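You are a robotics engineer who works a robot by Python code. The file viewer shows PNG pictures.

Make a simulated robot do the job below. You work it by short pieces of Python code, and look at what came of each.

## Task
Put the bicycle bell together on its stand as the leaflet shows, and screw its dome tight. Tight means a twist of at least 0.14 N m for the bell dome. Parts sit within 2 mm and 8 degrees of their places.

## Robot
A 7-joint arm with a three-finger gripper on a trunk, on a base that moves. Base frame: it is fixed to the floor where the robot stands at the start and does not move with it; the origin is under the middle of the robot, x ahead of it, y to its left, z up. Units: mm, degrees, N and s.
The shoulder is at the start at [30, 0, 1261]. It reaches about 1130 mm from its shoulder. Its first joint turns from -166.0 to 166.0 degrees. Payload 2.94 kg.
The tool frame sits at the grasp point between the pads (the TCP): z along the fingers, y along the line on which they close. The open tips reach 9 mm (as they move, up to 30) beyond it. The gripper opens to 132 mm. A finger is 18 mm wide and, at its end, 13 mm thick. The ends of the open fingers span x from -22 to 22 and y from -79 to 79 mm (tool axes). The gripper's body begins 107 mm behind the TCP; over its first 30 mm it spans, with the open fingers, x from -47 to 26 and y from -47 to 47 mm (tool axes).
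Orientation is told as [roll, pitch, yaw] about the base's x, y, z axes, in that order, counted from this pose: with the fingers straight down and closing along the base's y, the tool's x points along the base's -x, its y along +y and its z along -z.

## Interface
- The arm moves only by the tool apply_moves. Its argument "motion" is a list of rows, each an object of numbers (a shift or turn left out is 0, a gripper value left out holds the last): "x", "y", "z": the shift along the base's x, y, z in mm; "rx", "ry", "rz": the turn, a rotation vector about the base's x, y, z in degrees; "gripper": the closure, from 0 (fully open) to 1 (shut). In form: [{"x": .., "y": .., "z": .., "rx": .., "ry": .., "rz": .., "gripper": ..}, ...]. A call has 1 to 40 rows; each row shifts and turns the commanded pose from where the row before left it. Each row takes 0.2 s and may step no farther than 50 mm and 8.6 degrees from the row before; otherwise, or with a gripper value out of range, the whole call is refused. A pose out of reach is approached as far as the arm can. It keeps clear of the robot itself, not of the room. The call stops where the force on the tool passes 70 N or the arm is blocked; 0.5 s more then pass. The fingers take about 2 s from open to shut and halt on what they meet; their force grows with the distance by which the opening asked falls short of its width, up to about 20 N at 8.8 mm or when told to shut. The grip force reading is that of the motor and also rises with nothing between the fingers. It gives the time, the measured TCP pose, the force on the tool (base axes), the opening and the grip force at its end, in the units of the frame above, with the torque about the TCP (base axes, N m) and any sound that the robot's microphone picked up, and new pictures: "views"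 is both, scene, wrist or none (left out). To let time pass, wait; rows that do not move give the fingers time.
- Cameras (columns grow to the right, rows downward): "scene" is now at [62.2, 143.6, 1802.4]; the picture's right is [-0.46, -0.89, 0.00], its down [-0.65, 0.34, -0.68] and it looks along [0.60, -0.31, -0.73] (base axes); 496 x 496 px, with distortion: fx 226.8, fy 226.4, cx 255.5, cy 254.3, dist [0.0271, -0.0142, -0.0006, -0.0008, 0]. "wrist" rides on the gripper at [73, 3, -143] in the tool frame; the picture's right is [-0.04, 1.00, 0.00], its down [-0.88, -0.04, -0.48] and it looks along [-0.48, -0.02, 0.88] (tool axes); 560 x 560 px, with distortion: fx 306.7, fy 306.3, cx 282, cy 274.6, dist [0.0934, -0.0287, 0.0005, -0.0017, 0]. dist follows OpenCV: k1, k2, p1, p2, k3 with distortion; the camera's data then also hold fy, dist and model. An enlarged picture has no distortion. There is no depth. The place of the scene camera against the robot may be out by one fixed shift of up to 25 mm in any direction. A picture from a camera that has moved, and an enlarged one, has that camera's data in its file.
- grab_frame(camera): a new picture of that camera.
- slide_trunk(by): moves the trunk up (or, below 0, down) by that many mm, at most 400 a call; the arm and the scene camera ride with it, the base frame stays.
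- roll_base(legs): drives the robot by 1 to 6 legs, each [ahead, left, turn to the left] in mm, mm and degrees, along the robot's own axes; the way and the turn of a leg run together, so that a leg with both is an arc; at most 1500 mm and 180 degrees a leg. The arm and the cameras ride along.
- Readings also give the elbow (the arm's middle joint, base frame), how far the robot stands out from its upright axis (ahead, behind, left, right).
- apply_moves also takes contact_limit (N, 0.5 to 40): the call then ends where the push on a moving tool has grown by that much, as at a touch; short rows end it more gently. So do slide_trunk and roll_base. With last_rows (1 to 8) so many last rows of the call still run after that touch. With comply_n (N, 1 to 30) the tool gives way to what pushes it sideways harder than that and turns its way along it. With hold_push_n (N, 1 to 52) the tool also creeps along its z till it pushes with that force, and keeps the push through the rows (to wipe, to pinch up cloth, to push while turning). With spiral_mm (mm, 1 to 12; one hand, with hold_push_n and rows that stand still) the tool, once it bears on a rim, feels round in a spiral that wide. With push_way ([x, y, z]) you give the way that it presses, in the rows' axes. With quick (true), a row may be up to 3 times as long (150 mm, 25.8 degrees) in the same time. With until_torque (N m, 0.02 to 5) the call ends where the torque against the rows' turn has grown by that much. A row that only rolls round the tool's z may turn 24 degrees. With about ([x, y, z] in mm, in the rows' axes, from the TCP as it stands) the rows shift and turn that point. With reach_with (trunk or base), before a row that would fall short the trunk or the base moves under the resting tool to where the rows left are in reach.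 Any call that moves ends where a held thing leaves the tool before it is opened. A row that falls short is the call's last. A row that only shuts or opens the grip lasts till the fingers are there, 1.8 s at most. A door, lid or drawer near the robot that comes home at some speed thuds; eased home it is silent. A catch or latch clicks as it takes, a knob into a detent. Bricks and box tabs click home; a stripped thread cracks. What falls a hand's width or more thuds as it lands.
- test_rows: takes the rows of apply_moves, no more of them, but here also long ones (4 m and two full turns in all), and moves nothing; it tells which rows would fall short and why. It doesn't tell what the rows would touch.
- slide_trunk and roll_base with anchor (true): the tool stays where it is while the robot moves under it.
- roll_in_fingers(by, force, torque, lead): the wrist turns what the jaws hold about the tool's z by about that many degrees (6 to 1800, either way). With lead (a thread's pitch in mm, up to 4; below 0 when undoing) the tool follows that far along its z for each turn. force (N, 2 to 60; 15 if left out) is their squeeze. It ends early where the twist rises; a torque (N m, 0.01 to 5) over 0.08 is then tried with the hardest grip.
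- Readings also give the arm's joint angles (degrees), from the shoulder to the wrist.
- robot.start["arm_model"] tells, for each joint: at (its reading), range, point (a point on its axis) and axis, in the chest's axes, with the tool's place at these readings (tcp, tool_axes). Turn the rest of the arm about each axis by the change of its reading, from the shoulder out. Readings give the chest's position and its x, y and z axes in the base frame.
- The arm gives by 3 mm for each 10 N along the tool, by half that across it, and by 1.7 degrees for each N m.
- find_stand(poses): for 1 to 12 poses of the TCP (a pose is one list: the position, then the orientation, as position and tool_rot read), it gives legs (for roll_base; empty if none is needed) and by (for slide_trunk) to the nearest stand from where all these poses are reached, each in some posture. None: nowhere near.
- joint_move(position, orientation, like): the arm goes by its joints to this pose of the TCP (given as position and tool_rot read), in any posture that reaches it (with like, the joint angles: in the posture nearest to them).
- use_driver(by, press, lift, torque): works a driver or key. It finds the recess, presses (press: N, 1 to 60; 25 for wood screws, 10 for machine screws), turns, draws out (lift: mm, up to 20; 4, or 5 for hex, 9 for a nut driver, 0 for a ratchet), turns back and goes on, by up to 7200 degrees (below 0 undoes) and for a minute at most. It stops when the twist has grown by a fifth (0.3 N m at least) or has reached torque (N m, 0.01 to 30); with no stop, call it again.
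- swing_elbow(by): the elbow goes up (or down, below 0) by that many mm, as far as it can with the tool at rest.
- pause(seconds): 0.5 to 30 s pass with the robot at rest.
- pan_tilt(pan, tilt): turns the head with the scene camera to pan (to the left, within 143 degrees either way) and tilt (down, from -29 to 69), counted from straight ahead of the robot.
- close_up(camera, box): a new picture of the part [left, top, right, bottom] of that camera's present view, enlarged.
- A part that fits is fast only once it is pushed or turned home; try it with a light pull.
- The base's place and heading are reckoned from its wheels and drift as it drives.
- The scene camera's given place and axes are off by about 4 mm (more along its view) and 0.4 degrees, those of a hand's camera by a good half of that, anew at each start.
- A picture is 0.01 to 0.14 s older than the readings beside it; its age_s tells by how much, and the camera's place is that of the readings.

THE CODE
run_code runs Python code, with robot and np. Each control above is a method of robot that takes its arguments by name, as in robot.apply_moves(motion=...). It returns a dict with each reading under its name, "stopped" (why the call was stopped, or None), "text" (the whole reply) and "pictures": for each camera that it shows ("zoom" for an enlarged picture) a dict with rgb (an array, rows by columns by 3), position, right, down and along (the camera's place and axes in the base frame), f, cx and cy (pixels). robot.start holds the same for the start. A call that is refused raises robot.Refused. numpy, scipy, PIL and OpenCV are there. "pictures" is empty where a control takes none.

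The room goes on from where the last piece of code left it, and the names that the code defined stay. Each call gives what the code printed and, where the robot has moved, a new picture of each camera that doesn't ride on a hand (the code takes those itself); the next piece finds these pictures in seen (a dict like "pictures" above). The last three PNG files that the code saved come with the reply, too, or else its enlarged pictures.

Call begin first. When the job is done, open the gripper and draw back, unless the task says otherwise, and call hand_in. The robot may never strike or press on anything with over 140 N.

Request:
begin()

```text
The code runs in /workdir/runs/start0.
t: 0.0
position: [429.3, -254.2, 1182.5]
tool_rot: [0.0, 0.2, 0.0]
wrist_force: [-0.3, -1.0, 0.6]
ft_torque: [-0.02, 0.0, 0.0]
grip_width: 132.0
finger_force: 0.1
joint angles: [32.7, 0.7, 20.1, 108.0, 0.1, 51.1, -32.8]
elbow: [134.8, -68.6, 1676.9]
trunk travel left (down, up): [-325.0, 215.0]
robot x, y, heading: [0.5, -0.1, 0.2]
stands out: [494.0, 270.0, 271.0, 343.0]
chest position: [3.8, -1.2, 1259.0]
chest axes: [[1.0, 0.0, -0.0031], [0.0, 1.0, 0.0007], [0.0031, -0.0007, 1.0]]
head pan, tilt: [-27.5, 46.9]
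at 0 s; pictures: scene
```

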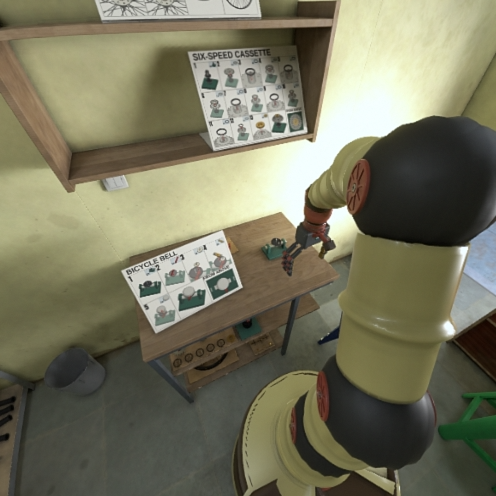

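```python
from PIL import Image
import json
def save(p,name):
    Image.fromarray(np.asarray(p['rgb']).astype(np.uint8)).save(name)
r=robot.close_up(camera='scene',box=[115,220,255,340])
print(r['text'])
save(r['pictures']['zoom'],'a.png')
r=robot.close_up(camera='scene',box=[210,195,340,305])
save(r['pictures']['zoom'],'b.png')
r=robot.grab_frame(camera='wrist')
print(r['text'])
save(r['pictures']['wrist'],'c.png')
print({k:v for k,v in robot.start.items() if k!='pictures'})
print({k:(v if k!='rgb' else v.shape) for k,v in r['pictures']['wrist'].items()})
```

```text
3.58 times; it has an f, cx and cy of its own
taken
{'stopped': None, 'text': 't: 0.0\nposition: [429.3, -254.2, 1182.5]\ntool_rot: [0.0, 0.2, 0.0]\nwrist_force: [-0.3, -1.0, 0.6]\nft_torque: [-0.02, 0.0, 0.0]\ngrip_width: 132.0\nfinger_force: 0.1\njoint angles: [32.7, 0.7, 20.1, 108.0, 0.1, 51.1, -32.8]\nelbow: [134.8, -68.6, 1676.9]\ntrunk travel left (down, up): [-325.0, 215.0]\nrobot x, y, heading: [0.5, -0.1, 0.2]\nstands out: [494.0, 270.0, 271.0, 343.0]\nchest position: [3.8, -1.2, 1259.0]\nchest axes: [[1.0, 0.0, -0.0031], [0.0, 1.0, 0.0007], [0.0031, -0.0007, 1.0]]\nhead pan, tilt: [-27.5, 46.9]', 't': 0.0, 'position': [429.3, -254.2, 1182.5], 'tool_rot': [0.0, 0.2, 0.0], 'wrist_force': [-0.3, -1.0, 0.6], 'ft_torque': [-0.02, 0.0, 0.0], 'grip_width': 132.0, 'finger_force': 0.1, 'joint angles': [32.7, 0.7, 20.1, 108.0, 0.1, 51.1, -32.8], 'elbow': [134.8, -68.6, 1676.9], 'trunk travel left (down, up)': [-325.0, 215.0], 'robot x, y, heading': [0.5, -0.1, 0.2], 'stands out': [494.0, 270.0, 271.0, 343.0], 'chest position': [3.8, -1.2, 1259.0], 'chest axes': [[1.0, 0.0, -0.0031], [0.0, 1.0, 0.0007], [0.0031, -0.0007, 1.0]], 'head pan, tilt': [-27.5, 46.9], 'arm_model': {'at': [32.74, 0.75, 20.12, 107.96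, 0.07, 51.06, -32.78], 'range': [[-164.0, 164.0], [-84.0, 118.0], [-26.0, 95.0], [2.0, 147.0], [-164.0, 164.0], [-115.0, 115.0], [-172.0, 172.0]], 'point': [[26.6, 0.8, -176.8], [26.1, 0.9, 1.2], [27.9, -0.5, 224.7], [126.9, -64.5, 419.2], [235.6, -134.2, 369.1], [420.0, -252.6, 193.8], [420.4, -252.7, 123.8]], 'axis': [[0.0031, -0.0007, -1.0], [0.5408, 0.8412, 0.0011], [0.5408, 0.8412, 0.0011], [0.5408, 0.8412, 0.0011], [0.6572, -0.4217, -0.6247], [0.5415, 0.8407, 0.0021], [0.0052, -0.0008, -1.0]], 'slides': [False, False, False, False, False, False, False], 'tcp': [421.4, -252.8, -74.2], 'tool_axes': [[-1.0, 0.0, -0.0052], [0.0, 1.0, -0.0008], [0.0052, -0.0008, -1.0]]}}
{'position': array([ 356.4, -251.4, 1324.6]), 'right': array([ 4.240e-02,  9.991e-01, -6.000e-04]), 'down': array([ 0.8796, -0.037 ,  0.4744]), 'along': array([ 0.4738, -0.0207, -0.8803]), 'f': 306.7, 'cx': 282.0, 'cy': 274.6, 'fy': 306.3, 'dist': array([ 0.0934, -0.0287,  0.0005, -0.0017,  0.    ]), 'model': 'radial', 'age_s': 0.042, 'rgb': (560, 560, 3)}
at 0 s; pictures: a.png, b.png, c.png
```

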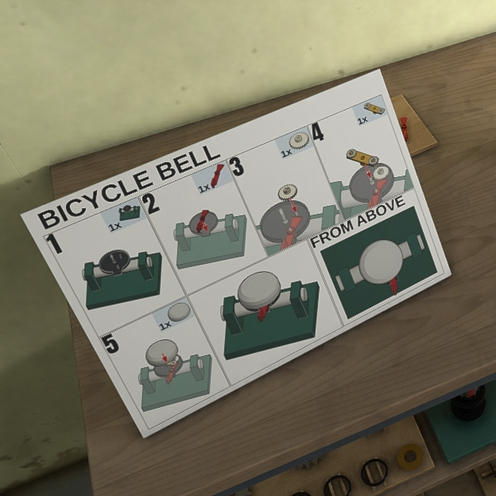

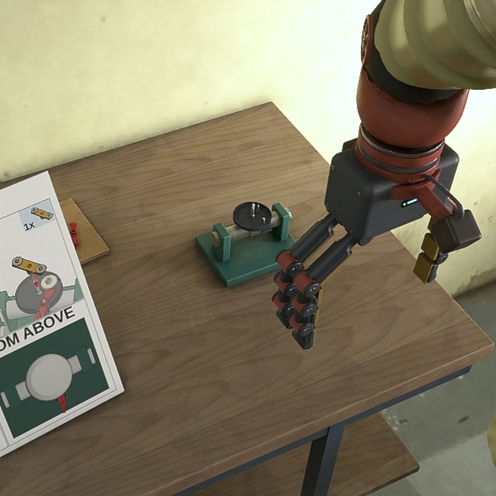

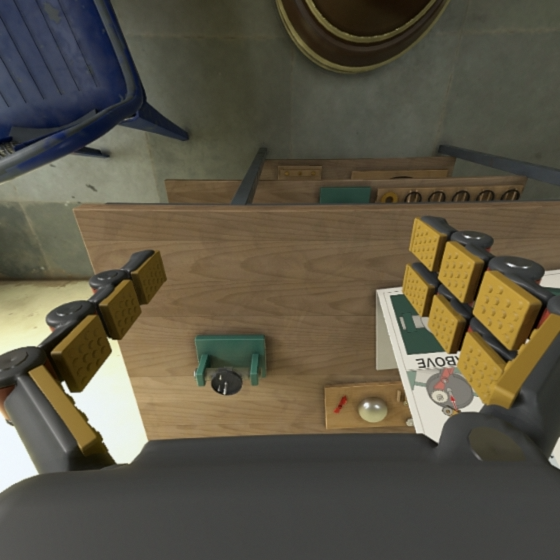

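```python
def zoom(cam,box,name,scale=None):
    r=robot.close_up(camera=cam,box=box)
    p=r['pictures']['zoom']
    im=Image.fromarray(np.asarray(p['rgb']).astype(np.uint8))
    if scale: im=im.resize((int(im.width*scale),int(im.height*scale)),Image.LANCZOS)
    im.save(name)
    return p
zoom('scene',[125,250,195,320],'a.png',2)
zoom('scene',[175,235,245,305],'b.png',2)
zoom('scene',[140,275,210,345],'c.png',2)
```

```text
at 0 s; pictures: a.png, b.png, c.png
```

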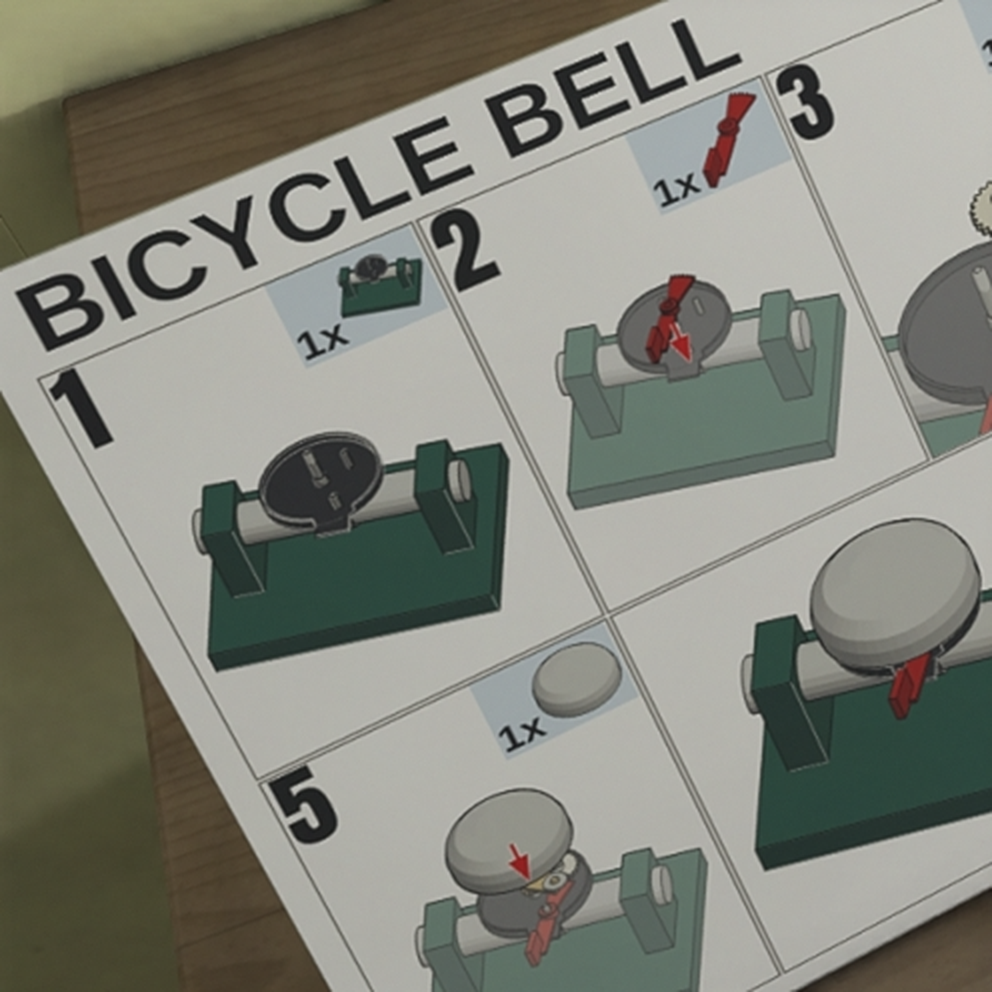

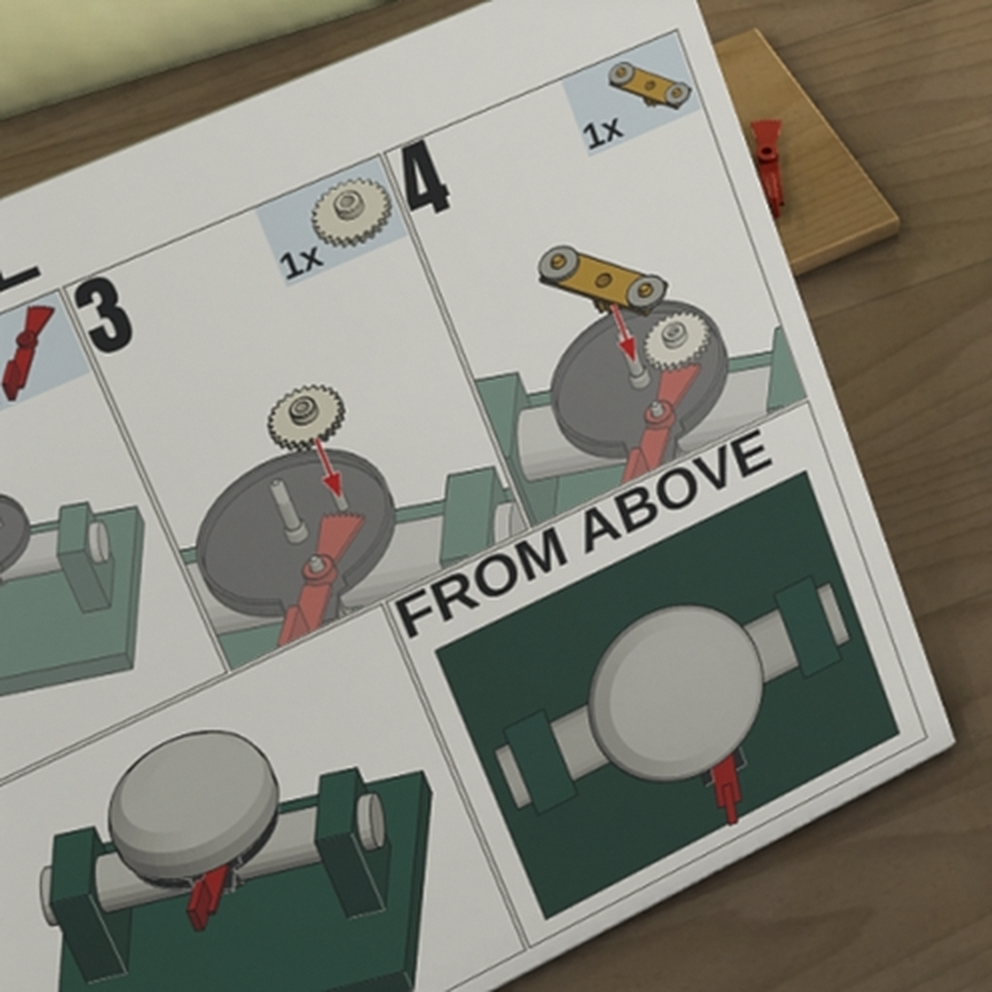

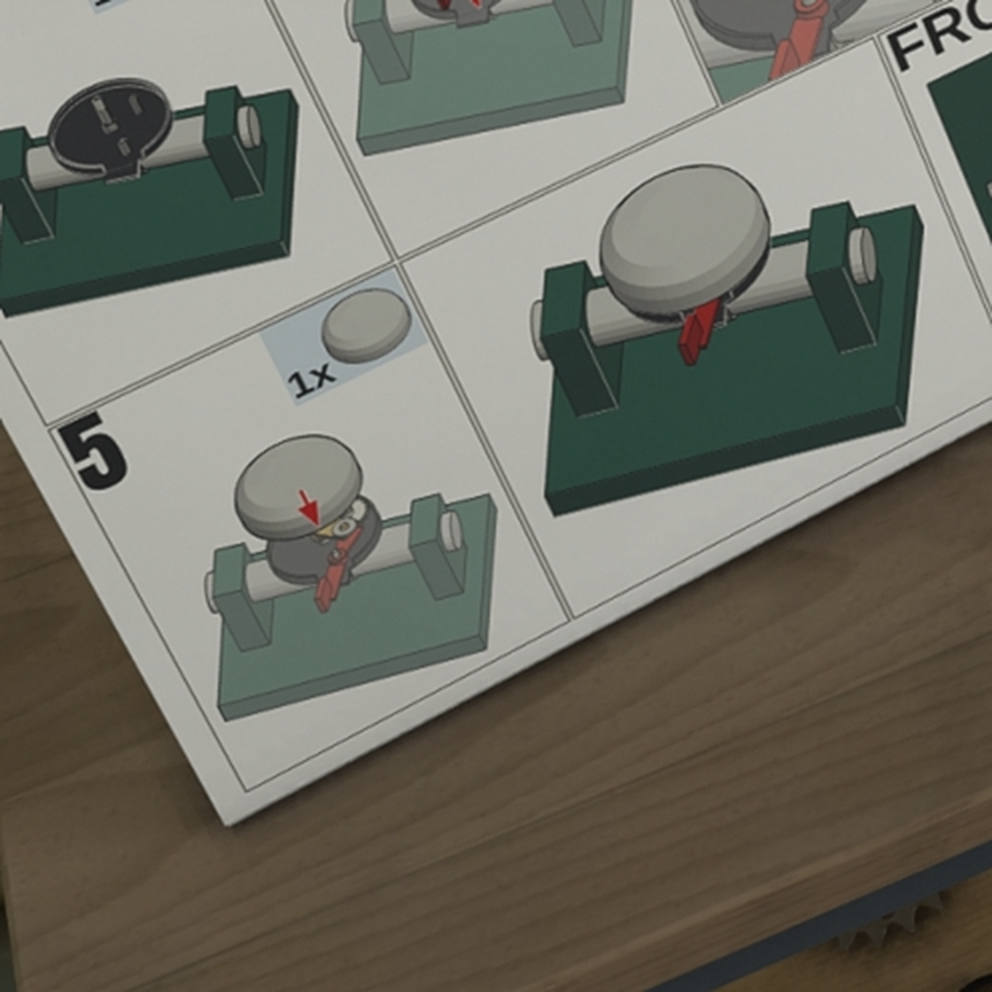

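```python
zoom('wrist',[185,315,280,410],'a.png',1.6)
zoom('wrist',[315,350,425,460],'b.png',1.6)
zoom('scene',[185,245,235,295],'c.png',2)
```

```text
at 0 s; pictures: a.png, b.png, c.png
```

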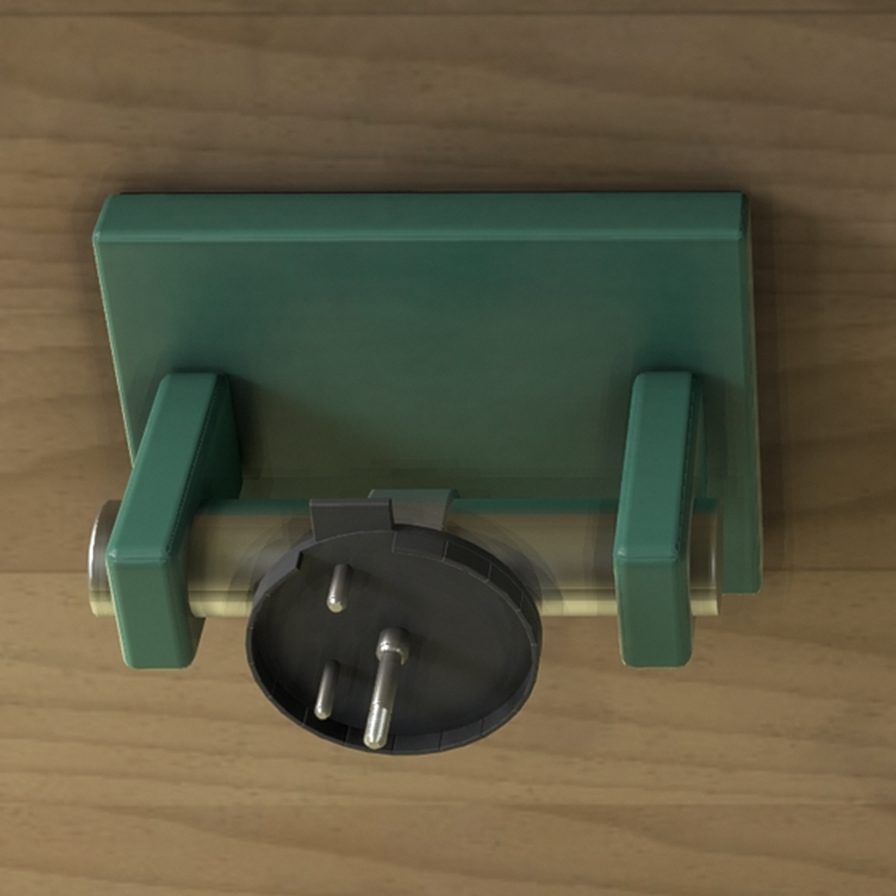

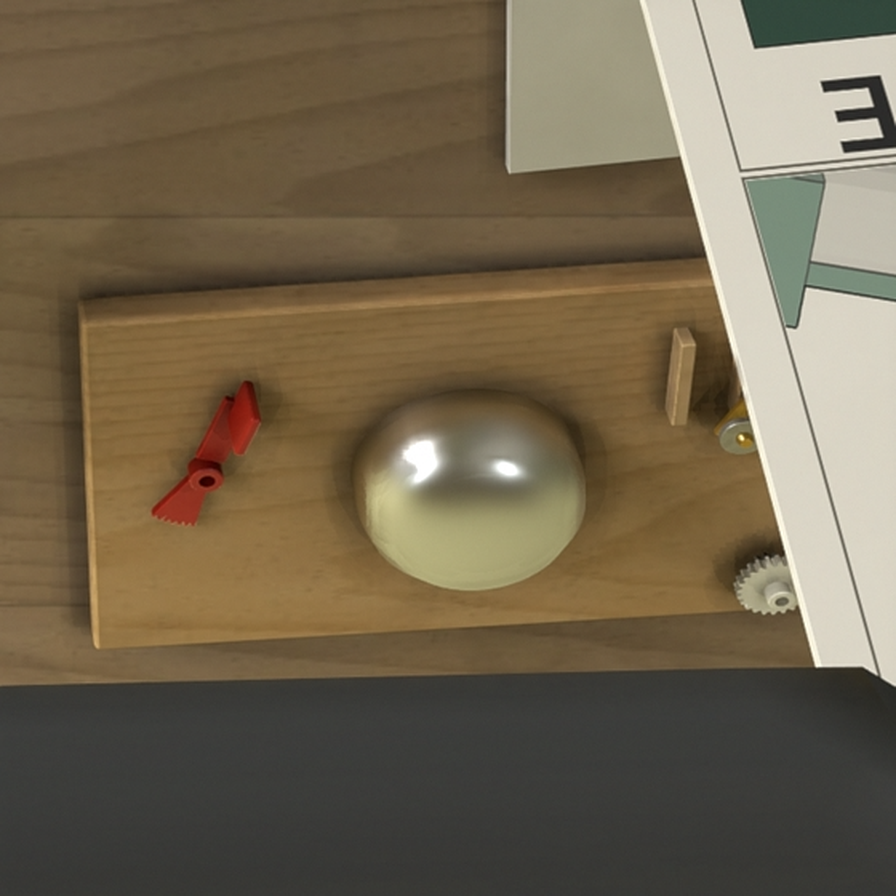

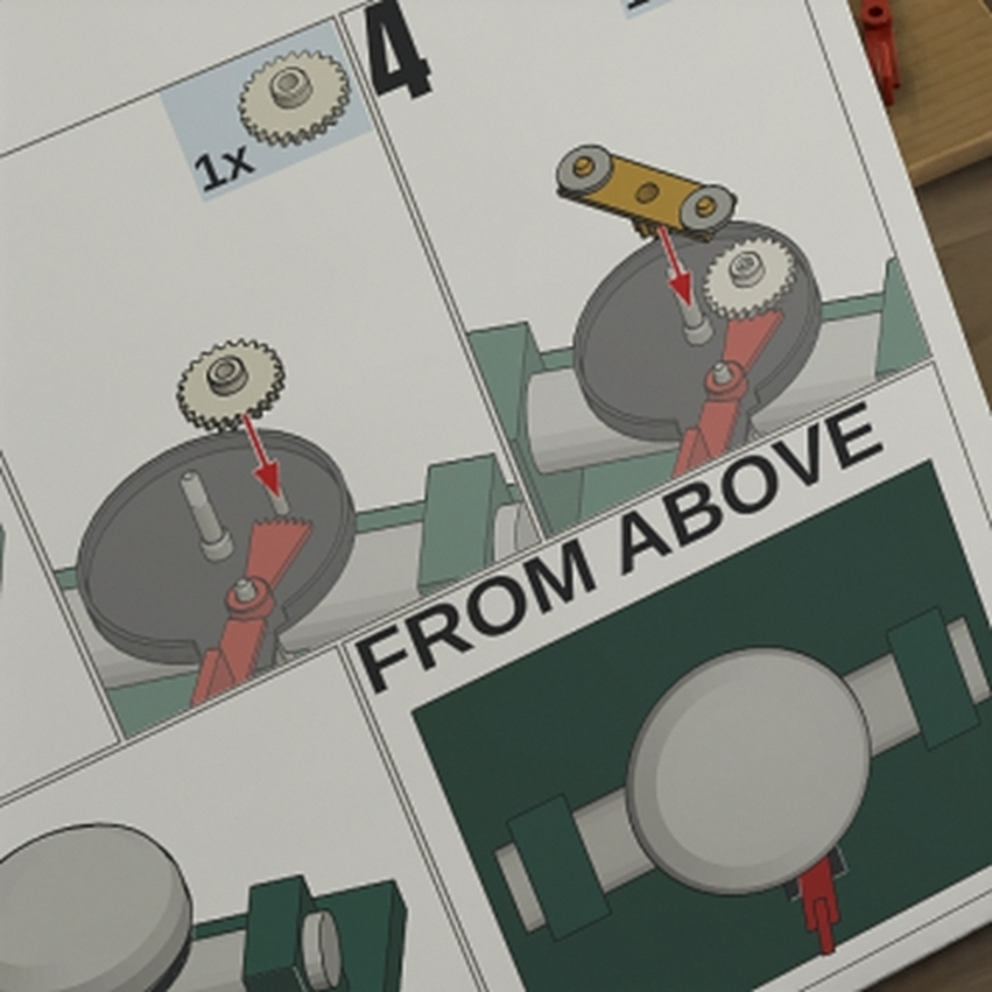

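```python
import cv2
from scipy.spatial.transform import Rotation as Rot
np.set_printoptions(precision=2,suppress=True,linewidth=160)
def Kd(p):
    K=np.array([[p['f'],0,p['cx']],[0,p.get('fy',p['f']),p['cy']],[0,0,1.]])
    d=np.array(p['dist'],float) if p.get('dist') is not None else np.zeros(5)
    return K,d
def Rc(p): return np.array([p['right'],p['down'],p['along']],float).T
def ray(p,uv):
    K,d=Kd(p)
    n=cv2.undistortPointsIter(np.array([[uv]],float),K,d,None,None,(cv2.TERM_CRITERIA_COUNT|cv2.TERM_CRITERIA_EPS,50,1e-9))[0,0]
    v=Rc(p)@np.array([n[0],n[1],1.]); return np.array(p['position'],float),v/np.linalg.norm(v)
def proj(p,X):
    K,d=Kd(p); X=np.atleast_2d(np.array(X,float))
    c=(X-np.array(p['position']))@Rc(p)
    return cv2.projectPoints(c,np.zeros(3),np.zeros(3),K,d)[0][:,0].squeeze()
def onz(p,uv,z):
    o,v=ray(p,uv); return o+v*(z-o[2])/v[2]
def tri(obs):
    A=np.zeros((3,3));b=np.zeros(3);rs=[]
    for p,uv in obs:
        o,v=ray(p,uv);M=np.eye(3)-np.outer(v,v);A+=M;b+=M@o;rs.append((o,M))
    X=np.linalg.solve(A,b)
    return X,[round(float(np.linalg.norm(M@(X-o))),2) for o,M in rs]
S0=robot.grab_frame(camera='scene')['pictures']['scene']; W0=robot.grab_frame(camera='wrist')['pictures']['wrist']
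zs=zoom('scene',[210,195,340,305],'a.png'); print({k:v for k,v in zs.items() if k!='rgb'},zs['rgb'].shape)
zw=zoom('wrist',[185,315,280,410],'b.png')
print('post',tri([(zs,(253,204)),(zw,(375/1.6,742/1.6))]))
print('table near right corner',tri([(zs,(492,343)),(W0,(75,208))]))
zw2=zoom('wrist',[315,350,425,460],'b.png')
print('tray corner',tri([(zs,(108,249)),(zw2,(82/1.6,320/1.6))]))
print('tray corner far',tri([(zs,(73,199)),(zw2,(95/1.6,645/1.6))]))
print('leaflet low right',tri([(zs,(123,392)),(W0,(387,288))]))
```

```text
{'position': array([  62.2,  143.6, 1802.4]), 'right': array([-0.46, -0.89,  0.  ]), 'down': array([-0.65,  0.34, -0.68]), 'along': array([ 0.6 , -0.31, -0.73]), 'f': 867.3, 'cx': 173.7, 'cy': 264.2, 'age_s': 0.038} (496, 496, 3)
post (array([ 825.31, -382.39,  928.73]), [10.25, 10.25])
table near right corner (array([ 443.45, -473.05,  998.2 ]), [1.18, 1.18])
tray corner (array([ 906.31, -184.8 ,  852.32]), [11.23, 11.23])
tray corner far (array([1031.27, -179.42,  856.65]), [9.7, 9.7])
leaflet low right (array([635.2 , -88.9 , 890.78]), [11.38, 11.38])
at 0 s; pictures: a.png, b.png
```

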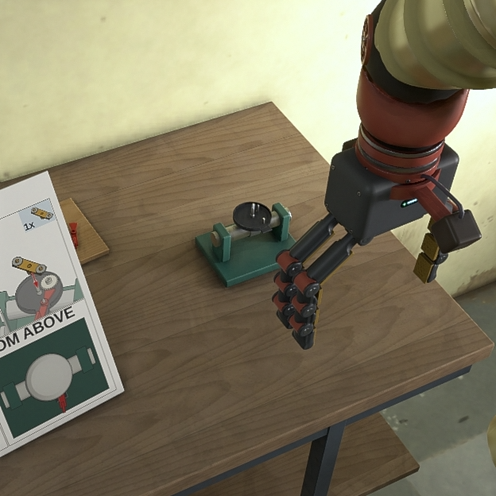

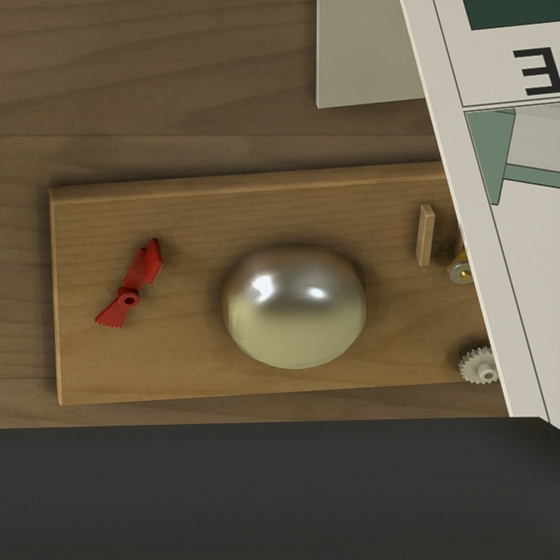

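```python
R0=np.diag([-1.,1,-1])
def Rof(rpy): return Rot.from_euler('xyz',rpy,degrees=True).as_matrix()@R0
def rpy_of(R): return Rot.from_matrix(R@R0).as_euler('xyz',degrees=True)
last=robot.start
def state():
    global last
    last=robot.apply_moves(motion=[{}]); return last
def show(r):
    print({k:r.get(k) for k in ['stopped','t','position','tool_rot','wrist_force','ft_torque','grip_width','finger_force']})
def rows_to(dp,drot,step=40,rstep=7,grip=None):
    dp=np.array(dp,float);drot=np.array(drot,float)
    n=max(1,int(np.ceil(np.linalg.norm(dp)/step)),int(np.ceil(np.linalg.norm(drot)/rstep)))
    rows=[]
    for i in range(n):
        d=dict(zip(['x','y','z','rx','ry','rz'],[float(v) for v in np.r_[dp,drot]/n]))
        if grip is not None: d['gripper']=grip
        rows.append(d)
    return rows
def mv(dp=(0,0,0),drot=(0,0,0),step=40,rstep=7,grip=None,v=True,**kw):
    global last
    last=robot.apply_moves(motion=rows_to(dp,drot,step,rstep,grip),**kw)
    if v: show(last)
    return last
def wf(name=None):
    p=robot.grab_frame(camera='wrist')['pictures']['wrist']
    if name: save(p,name)
    return p
r=mv((120,-120,0))
print(r['text'])
W1=wf('a.png')
```

```text
{'stopped': None, 't': 1.5, 'position': [548.6, -377.6, 1180.5], 'tool_rot': [0.5, 0.3, 0.1], 'wrist_force': [-0.3, -1.1, -0.7], 'ft_torque': [-0.02, -0.02, 0.01], 'grip_width': 132.0, 'finger_force': 0.1}
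t: 1.5
position: [548.6, -377.6, 1180.5]
tool_rot: [0.5, 0.3, 0.1]
wrist_force: [-0.3, -1.1, -0.7]
ft_torque: [-0.02, -0.02, 0.01]
grip_width: 132.0
finger_force: 0.1
joint angles: [36.2, 22.6, 14.7, 82.2, 0.1, 60.7, -36.2]
elbow: [234.7, -149.9, 1621.6]
joints allow a turn about the tool's z of: [200.0, -130.0]
trunk travel left (down, up): [-325.0, 215.0]
robot x, y, heading: [0.5, -0.1, 0.2]
stands out: [613.0, 270.0, 270.0, 466.0]
chest position: [6.0, -4.4, 1260.8]
chest axes: [[1.0, 0.0, -0.0056], [0.0, 1.0, 0.003], [0.0056, -0.003, 1.0]]
head pan, tilt: [-27.5, 46.9]
at 2 s; pictures: scene, a.png
```

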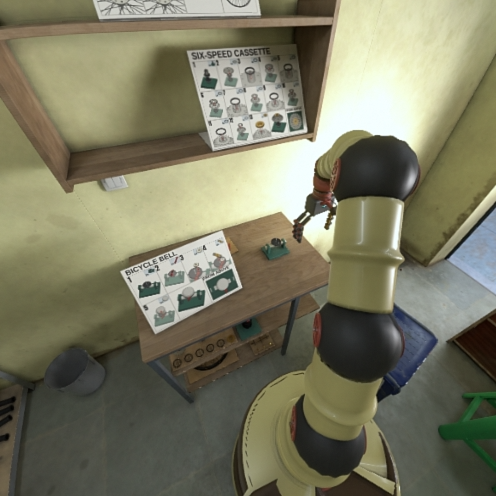

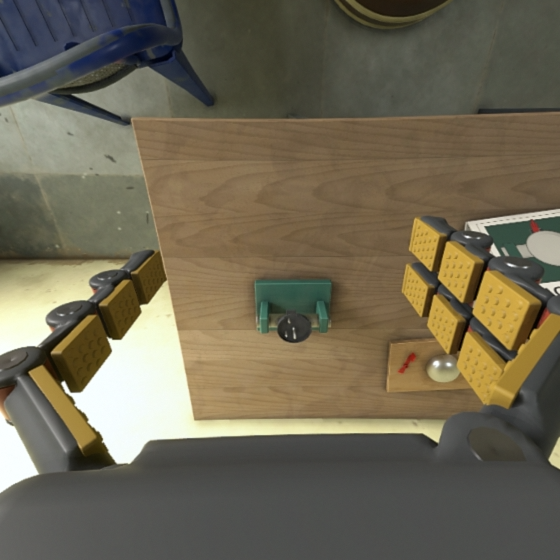

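```python
z1=zoom('wrist',[245,265,340,360],'a.png',1.6)
z1b=zoom('wrist',[375,320,485,430],'b.png',1.6)
print('table near right',tri([(W0,(75,208)),(W1,(131,118))]))
print('leaflet corner',tri([(W0,(387,288)),(W1,(465,222))]))
print('tray near',tri([(W0,(324,388)),(W1,(390,341))]))
print('tray far',tri([(W0,(326,429)),(W1,(387,391))]))
print('dome',tri([(W0,(373,409)),(W1,(443,369))]))
print('stand corner',tri([(W0,(195,339)),(W1,(255,283))]))
print('base',tri([(W0,(227,383)),(W1,(294,328))]))
```

```text
table near right (array([ 482.36, -570.82,  852.32]), [0.7, 0.7])
leaflet corner (array([662.28, -68.37, 818.82]), [4.01, 4.01])
tray near (array([ 863.35, -187.8 ,  876.06]), [0.8, 0.8])
tray far (array([ 992.3 , -180.42,  874.88]), [0.46, 0.46])
dome (array([935.35, -80.69, 872.9 ]), [1.9, 1.9])
stand corner (array([ 727.66, -428.2 ,  875.26]), [0.73, 0.73])
base (array([ 780.14, -366.2 ,  933.22]), [0.36, 0.36])
at 2 s; pictures: a.png, b.png
```

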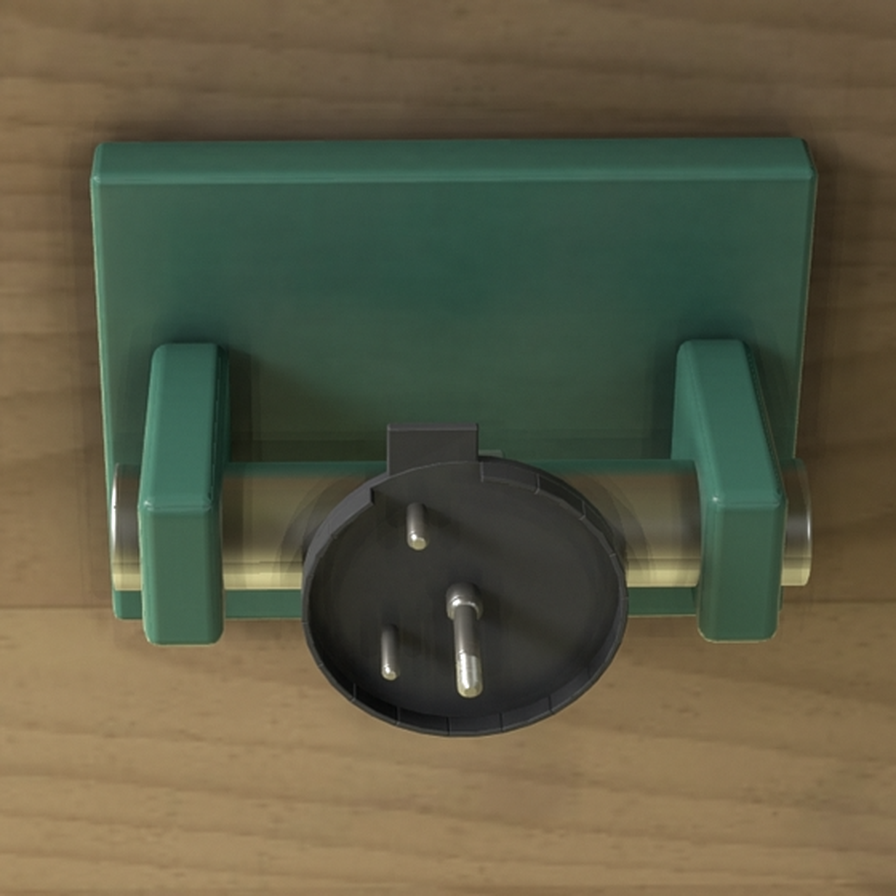

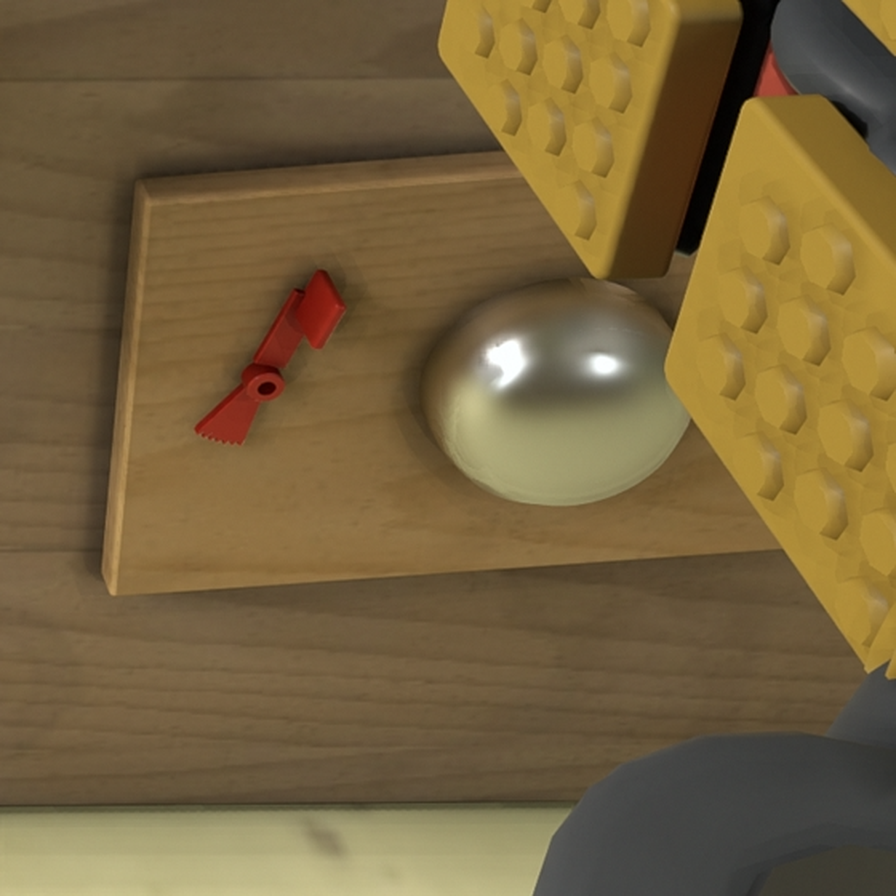

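```python
print(onz(W1,(195,419),857),onz(W1,(430,418),857))
S1=robot.grab_frame(camera='scene')['pictures']['scene']
print({k:v for k,v in S1.items() if k!='rgb'})
r=robot.slide_trunk(by=150); show(r)
S2=robot.grab_frame(camera='scene')['pictures']['scene']
print({k:v for k,v in S2.items() if k!='rgb'})
Image.fromarray(S1['rgb']).resize((992,992),Image.LANCZOS).save('a.png')
Image.fromarray(S2['rgb']).resize((992,992),Image.LANCZOS).save('b.png')
```

```text
[1078.22 -590.62  857.  ] [1098.79  -70.61  857.  ]
{'position': array([  66.7,  139.5, 1802.6]), 'right': array([-0.46, -0.89, -0.  ]), 'down': array([-0.65,  0.34, -0.68]), 'along': array([ 0.6 , -0.31, -0.73]), 'f': 226.8, 'cx': 255.5, 'cy': 254.3, 'fy': 226.4, 'dist': array([ 0.03, -0.01, -0.  , -0.  ,  0.  ]), 'model': 'radial', 'age_s': 0.044}
{'stopped': None, 't': 3.9, 'position': [547.7, -375.6, 1330.1], 'tool_rot': [0.1, 0.2, 0.0], 'wrist_force': [0.6, -0.4, 0.3], 'ft_torque': [0.04, 0.02, 0.06], 'grip_width': 132.0, 'finger_force': 0.1}
{'position': array([  65.7,  141. , 1952.5]), 'right': array([-0.46, -0.89,  0.  ]), 'down': array([-0.65,  0.34, -0.68]), 'along': array([ 0.6 , -0.31, -0.73]), 'f': 226.8, 'cx': 255.5, 'cy': 254.3, 'fy': 226.4, 'dist': array([ 0.03, -0.01, -0.  , -0.  ,  0.  ]), 'model': 'radial', 'age_s': 0.047}
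at 4 s; pictures: scene, a.png, b.png
```

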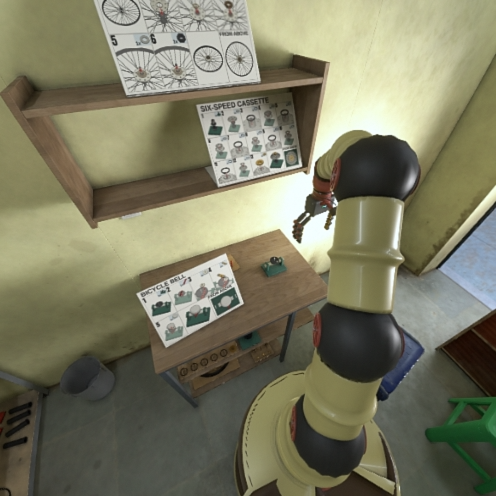

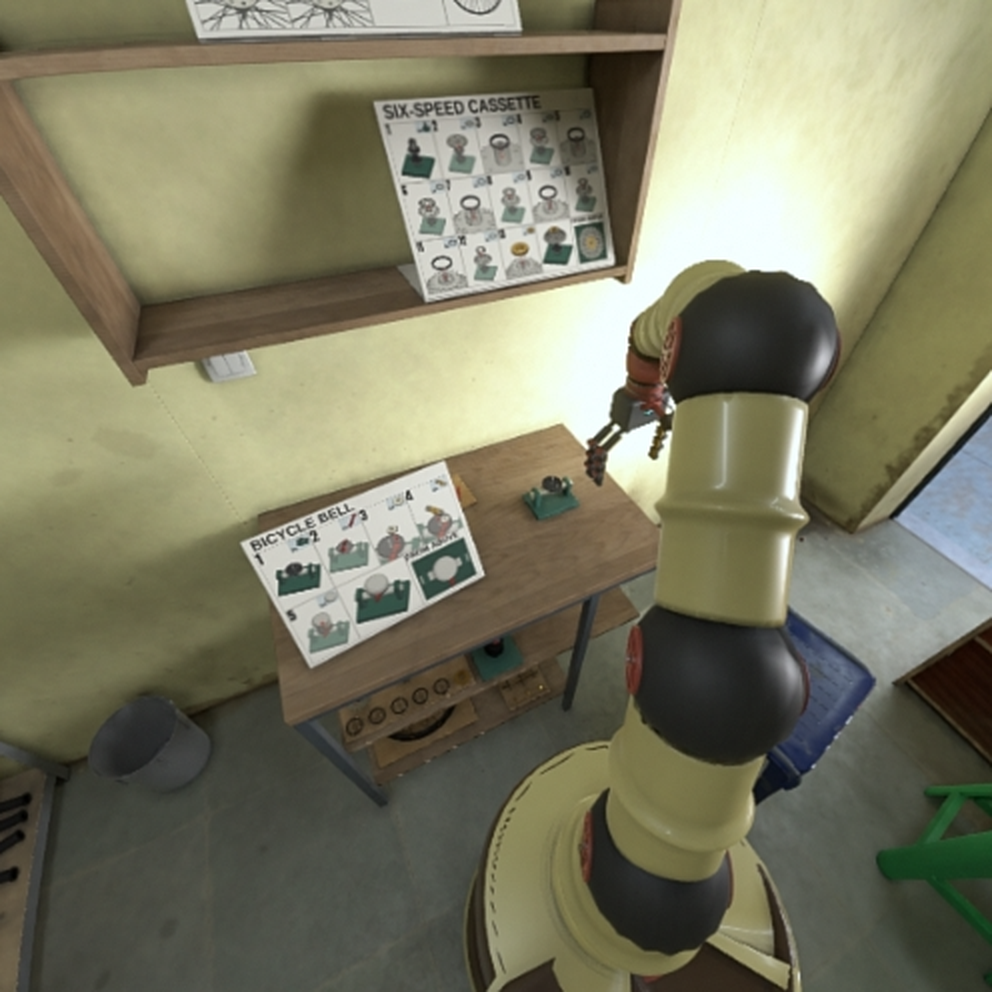

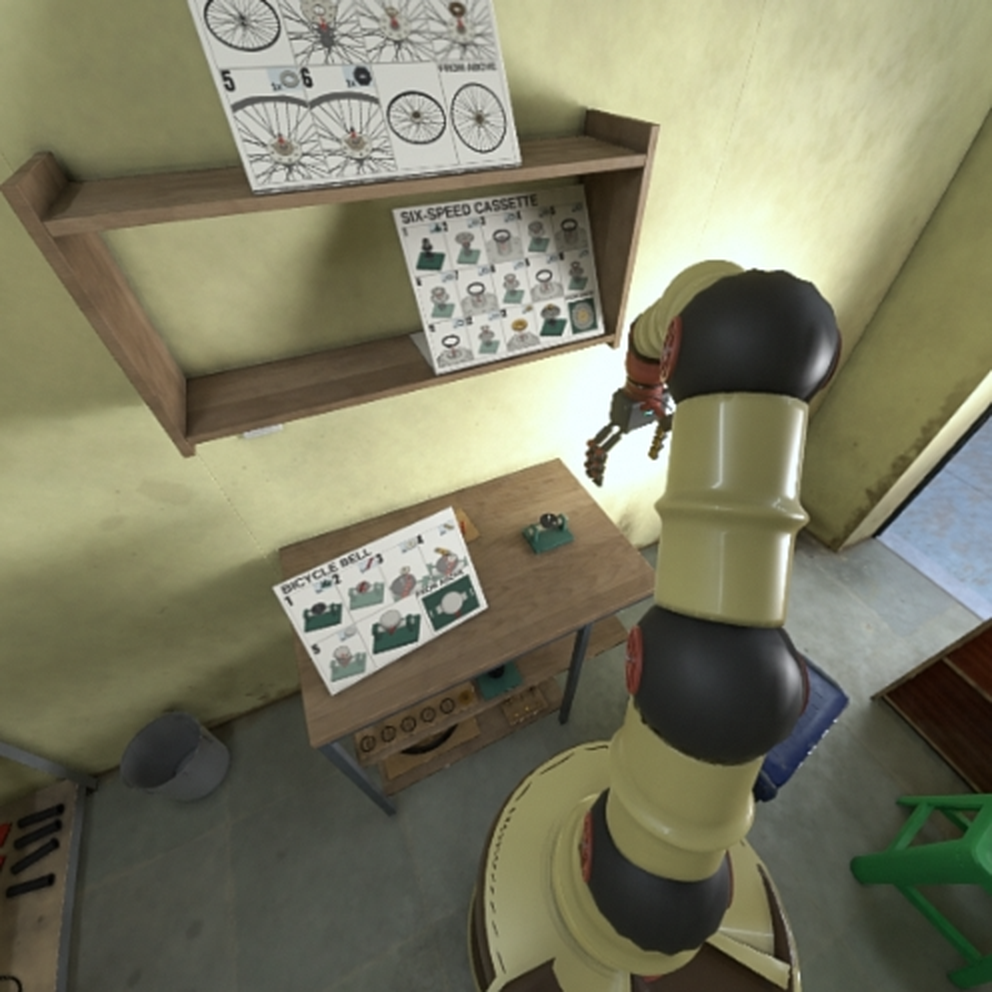

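```python
h=lambda u,v:((u+.5)/2-.5,(v+.5)/2-.5)
for n,a,b in [('shelf L',(135,385),(186,456)),('shelf R',(629,283),(617,349)),('leaf TR',(444,461),(451,507)),('leaf TL',(240,543),(273,587)),('leaf BR',(484,575),(487,606)),('leaf BL',(310,668),(332,695)),('tab far R',(562,424),(558,459)),('tab near L',(287,723),(312,745))]:
    print(n,tri([(S1,h(*a)),(S2,h(*b))]))
print('BR on table',onz(S1,h(484,575),860),onz(W0,(387,288),860),onz(W1,(465,222),860), onz(W0,(377,369),860), onz(W0,(377,289),860))
```

```text
shelf L (array([ 919.38,  376.03, 1396.29]), [0.55, 0.55])
shelf R (array([ 860.53, -558.66, 1411.22]), [0.04, 0.04])
leaf TR (array([ 814.22,  -79.97, 1133.9 ]), [0.12, 0.12])
leaf TL (array([ 764.93,  339.46, 1141.01]), [1.09, 1.09])
leaf BR (array([ 680.99, -102.14,  847.19]), [0.68, 0.68])
leaf BL (array([609.48, 322.39, 892.82]), [0.85, 0.85])
tab far R (array([1070.22, -567.65,  899.06]), [0.99, 0.99])
tab near L (array([540.64, 392.3 , 851.03]), [0.65, 0.65])
BR on table [672.98 -98.26 860.  ] [640.71 -80.28 860.  ] [644.24 -96.79 860.  ] [831.74 -79.13 860.  ] [642.09 -97.24 860.  ]
at 4 s; pictures: none, as the robot has not moved
```

```python
print('chair legs',onz(W1,(212,103),0),onz(W1,(128,122),0),onz(W0,(187,138),0))
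print('chair corner',tri([(W0,(140,95)),(W1,(178,35))]))
print('table leg foot',onz(W0,(263,149),0),onz(W0,(442,148),0), onz(S1,h(568,708),0), onz(S1,h(383,803),0))
print('table near edge',onz(W1,(131,118),857),onz(W1,(555,113),857))
print('lower shelf',tri([(S1,h(640,614)),(W0,(166,180))]))
print('base front',onz(W0,(345,72),200))
print(robot.find_stand(poses=[[780,-366,940,0,0,0],[990,0,880,0,0,90],[900,-150,880,0,0,90]])['text'])
r=robot.pan_tilt(pan=-70,tilt=60)
```

```text
chair legs [ 452.47 -621.5     0.  ] [ 505.96 -942.38    0.  ] [ 451.48 -624.61    0.  ]
chair corner (array([ 326.1 , -599.59,  418.73]), [2.33, 2.33])
table leg foot [ 499.31 -333.53    0.  ] [532.99 367.09   0.  ] [ 521.64 -341.41    0.  ] [548.35 375.66   0.  ]
table near edge [ 481.82 -569.42  857.  ] [503.98 -18.49 857.  ]
lower shelf (array([ 492.37, -511.03,  615.08]), [4.38, 4.38])
base front [280.23 -59.48 200.  ]
legs: [[225.0, 0.0, 0.0]]
by: -200.0
at 5 s; pictures: scene
```

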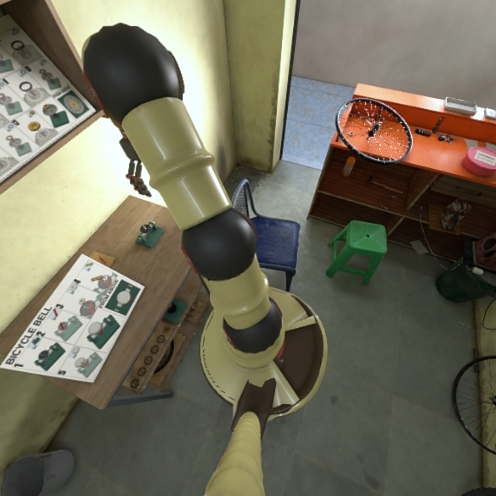

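```python
r=mv((-100,220,50))
r=robot.slide_trunk(by=-150); show(r)
r=robot.roll_base(legs=[[0,-220,0],[180,0,0]]); print(r['text'])
r=robot.pan_tilt(pan=-5,tilt=55)
W2=wf('a.png')
```

```text
{'stopped': None, 't': 7.9, 'position': [445.2, -153.6, 1384.0], 'tool_rot': [0.0, 0.1, 0.0], 'wrist_force': [0.3, -0.3, -0.3], 'ft_torque': [-0.02, -0.01, 0.0], 'grip_width': 132.0, 'finger_force': 0.1}
{'stopped': None, 't': 10.4, 'position': [445.0, -154.0, 1234.0], 'tool_rot': [0.0, 0.1, 0.0], 'wrist_force': [0.6, -0.1, -0.1], 'ft_torque': [-0.01, 0.0, -0.02], 'grip_width': 132.0, 'finger_force': 0.1}
t: 13.9
position: [615.9, -373.5, 1234.7]
tool_rot: [0.0, 0.0, -0.1]
wrist_force: [0.0, 0.2, 0.5]
ft_torque: [0.0, 0.01, 0.01]
grip_width: 132.0
finger_force: 0.1
joint angles: [20.7, -5.7, 18.7, 109.8, 0.1, 57.1, -20.7]
elbow: [267.7, -245.1, 1692.2]
trunk travel left (down, up): [-326.0, 214.0]
robot x, y, heading: [168.3, -214.8, -0.2]
stands out: [504.0, 287.0, 270.0, 270.0]
chest position: [174.8, -217.0, 1261.0]
chest axes: [[1.0, -0.0014, -0.0019], [0.0014, 1.0, 0.0], [0.0019, 0.0, 1.0]]
head pan, tilt: [-69.9, 60.0]
at 16 s; pictures: scene, a.png
```

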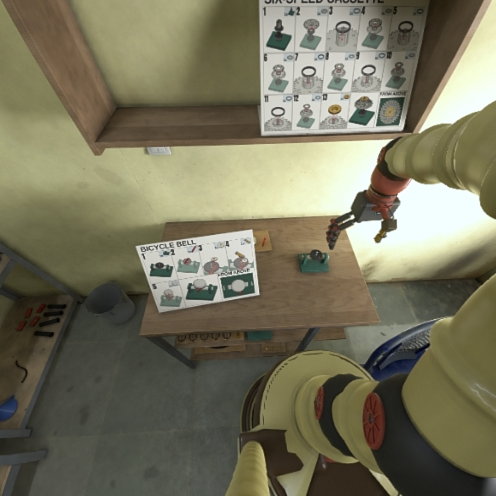

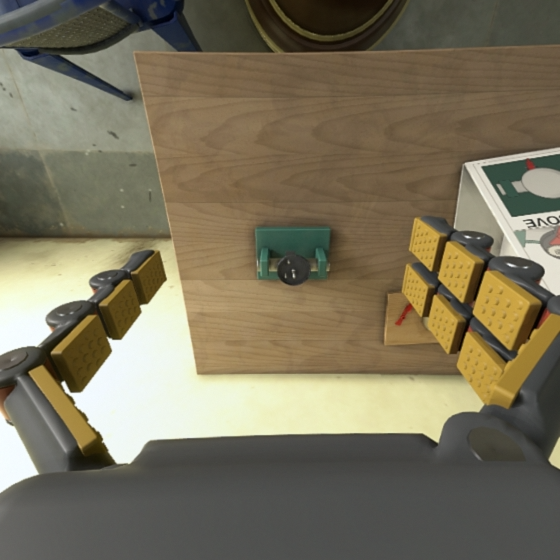

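```python
def cur():
    return np.array(last['position'],float),Rof(last['tool_rot'])
def goto(pos=None,rpy=None,R=None,step=40,rstep=7,fix=1,v=True,**kw):
    global last
    for i in range(1+fix):
        p,Rn=cur()
        dp=np.zeros(3) if pos is None else np.array(pos,float)-p
        Rt=R if R is not None else (Rof(rpy) if rpy is not None else Rn)
        dr=Rot.from_matrix(Rt@Rn.T).as_rotvec(degrees=True)
        if i>0 and np.linalg.norm(dp)<0.4 and np.linalg.norm(dr)<0.25: break
        r=mv(dp,dr,step,rstep,v=False,**kw)
        if r['stopped']: break
    if v or last['stopped']: show(last)
    return last
def zoomat(X,half,name=None,scale=1.6,cam='wrist'):
    p=robot.grab_frame(camera=cam)['pictures'][cam]
    u,v=proj(p,X); n=p['rgb'].shape[0]
    u=min(max(u,half),n-half); v=min(max(v,half),n-half)
    box=[int(round(u-half)),int(round(v-half)),int(round(u-half))+2*half,int(round(v-half))+2*half]
    z=robot.close_up(camera=cam,box=box)['pictures']['zoom']
    z['tcp']=np.array(last['position']); z['rpy']=np.array(last['tool_rot']); z['box']=box
    if name:
        im=Image.fromarray(z['rgb'])
        if scale!=1: im=im.resize((int(im.width*scale),int(im.height*scale)),Image.LANCZOS)
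        im.save(name)
    return z
state()
goto([740,-366,1030],[0,0,0])
print(last['text'])
W3=wf('a.png')
Z3=zoomat([780,-366,940],55,'b.png')
```

```text
{'stopped': None, 't': 18.8, 'position': [736.8, -366.0, 1028.5], 'tool_rot': [0.1, -0.5, -0.2], 'wrist_force': [-0.1, 0.3, 0.7], 'ft_torque': [0.0, 0.01, -0.02], 'grip_width': 132.0, 'finger_force': 0.1}
t: 18.8
position: [736.8, -366.0, 1028.5]
tool_rot: [0.1, -0.5, -0.2]
wrist_force: [-0.1, 0.3, 0.7]
ft_torque: [0.0, 0.01, -0.02]
grip_width: 132.0
finger_force: 0.1
joint angles: [15.6, 18.3, 27.4, 96.4, 0.3, 37.2, -15.7]
elbow: [455.0, -286.5, 1603.5]
joints allow a turn about the tool's z of: [180.0, -150.0]
trunk travel left (down, up): [-326.0, 214.0]
robot x, y, heading: [168.0, -214.8, -0.2]
stands out: [623.0, 287.0, 272.0, 270.0]
chest position: [179.2, -217.9, 1260.7]
chest axes: [[1.0, -0.0014, -0.0048], [0.0014, 1.0, 0.0002], [0.0048, -0.0002, 1.0]]
head pan, tilt: [-4.9, 55.0]
at 19 s; pictures: scene, a.png, b.png
```

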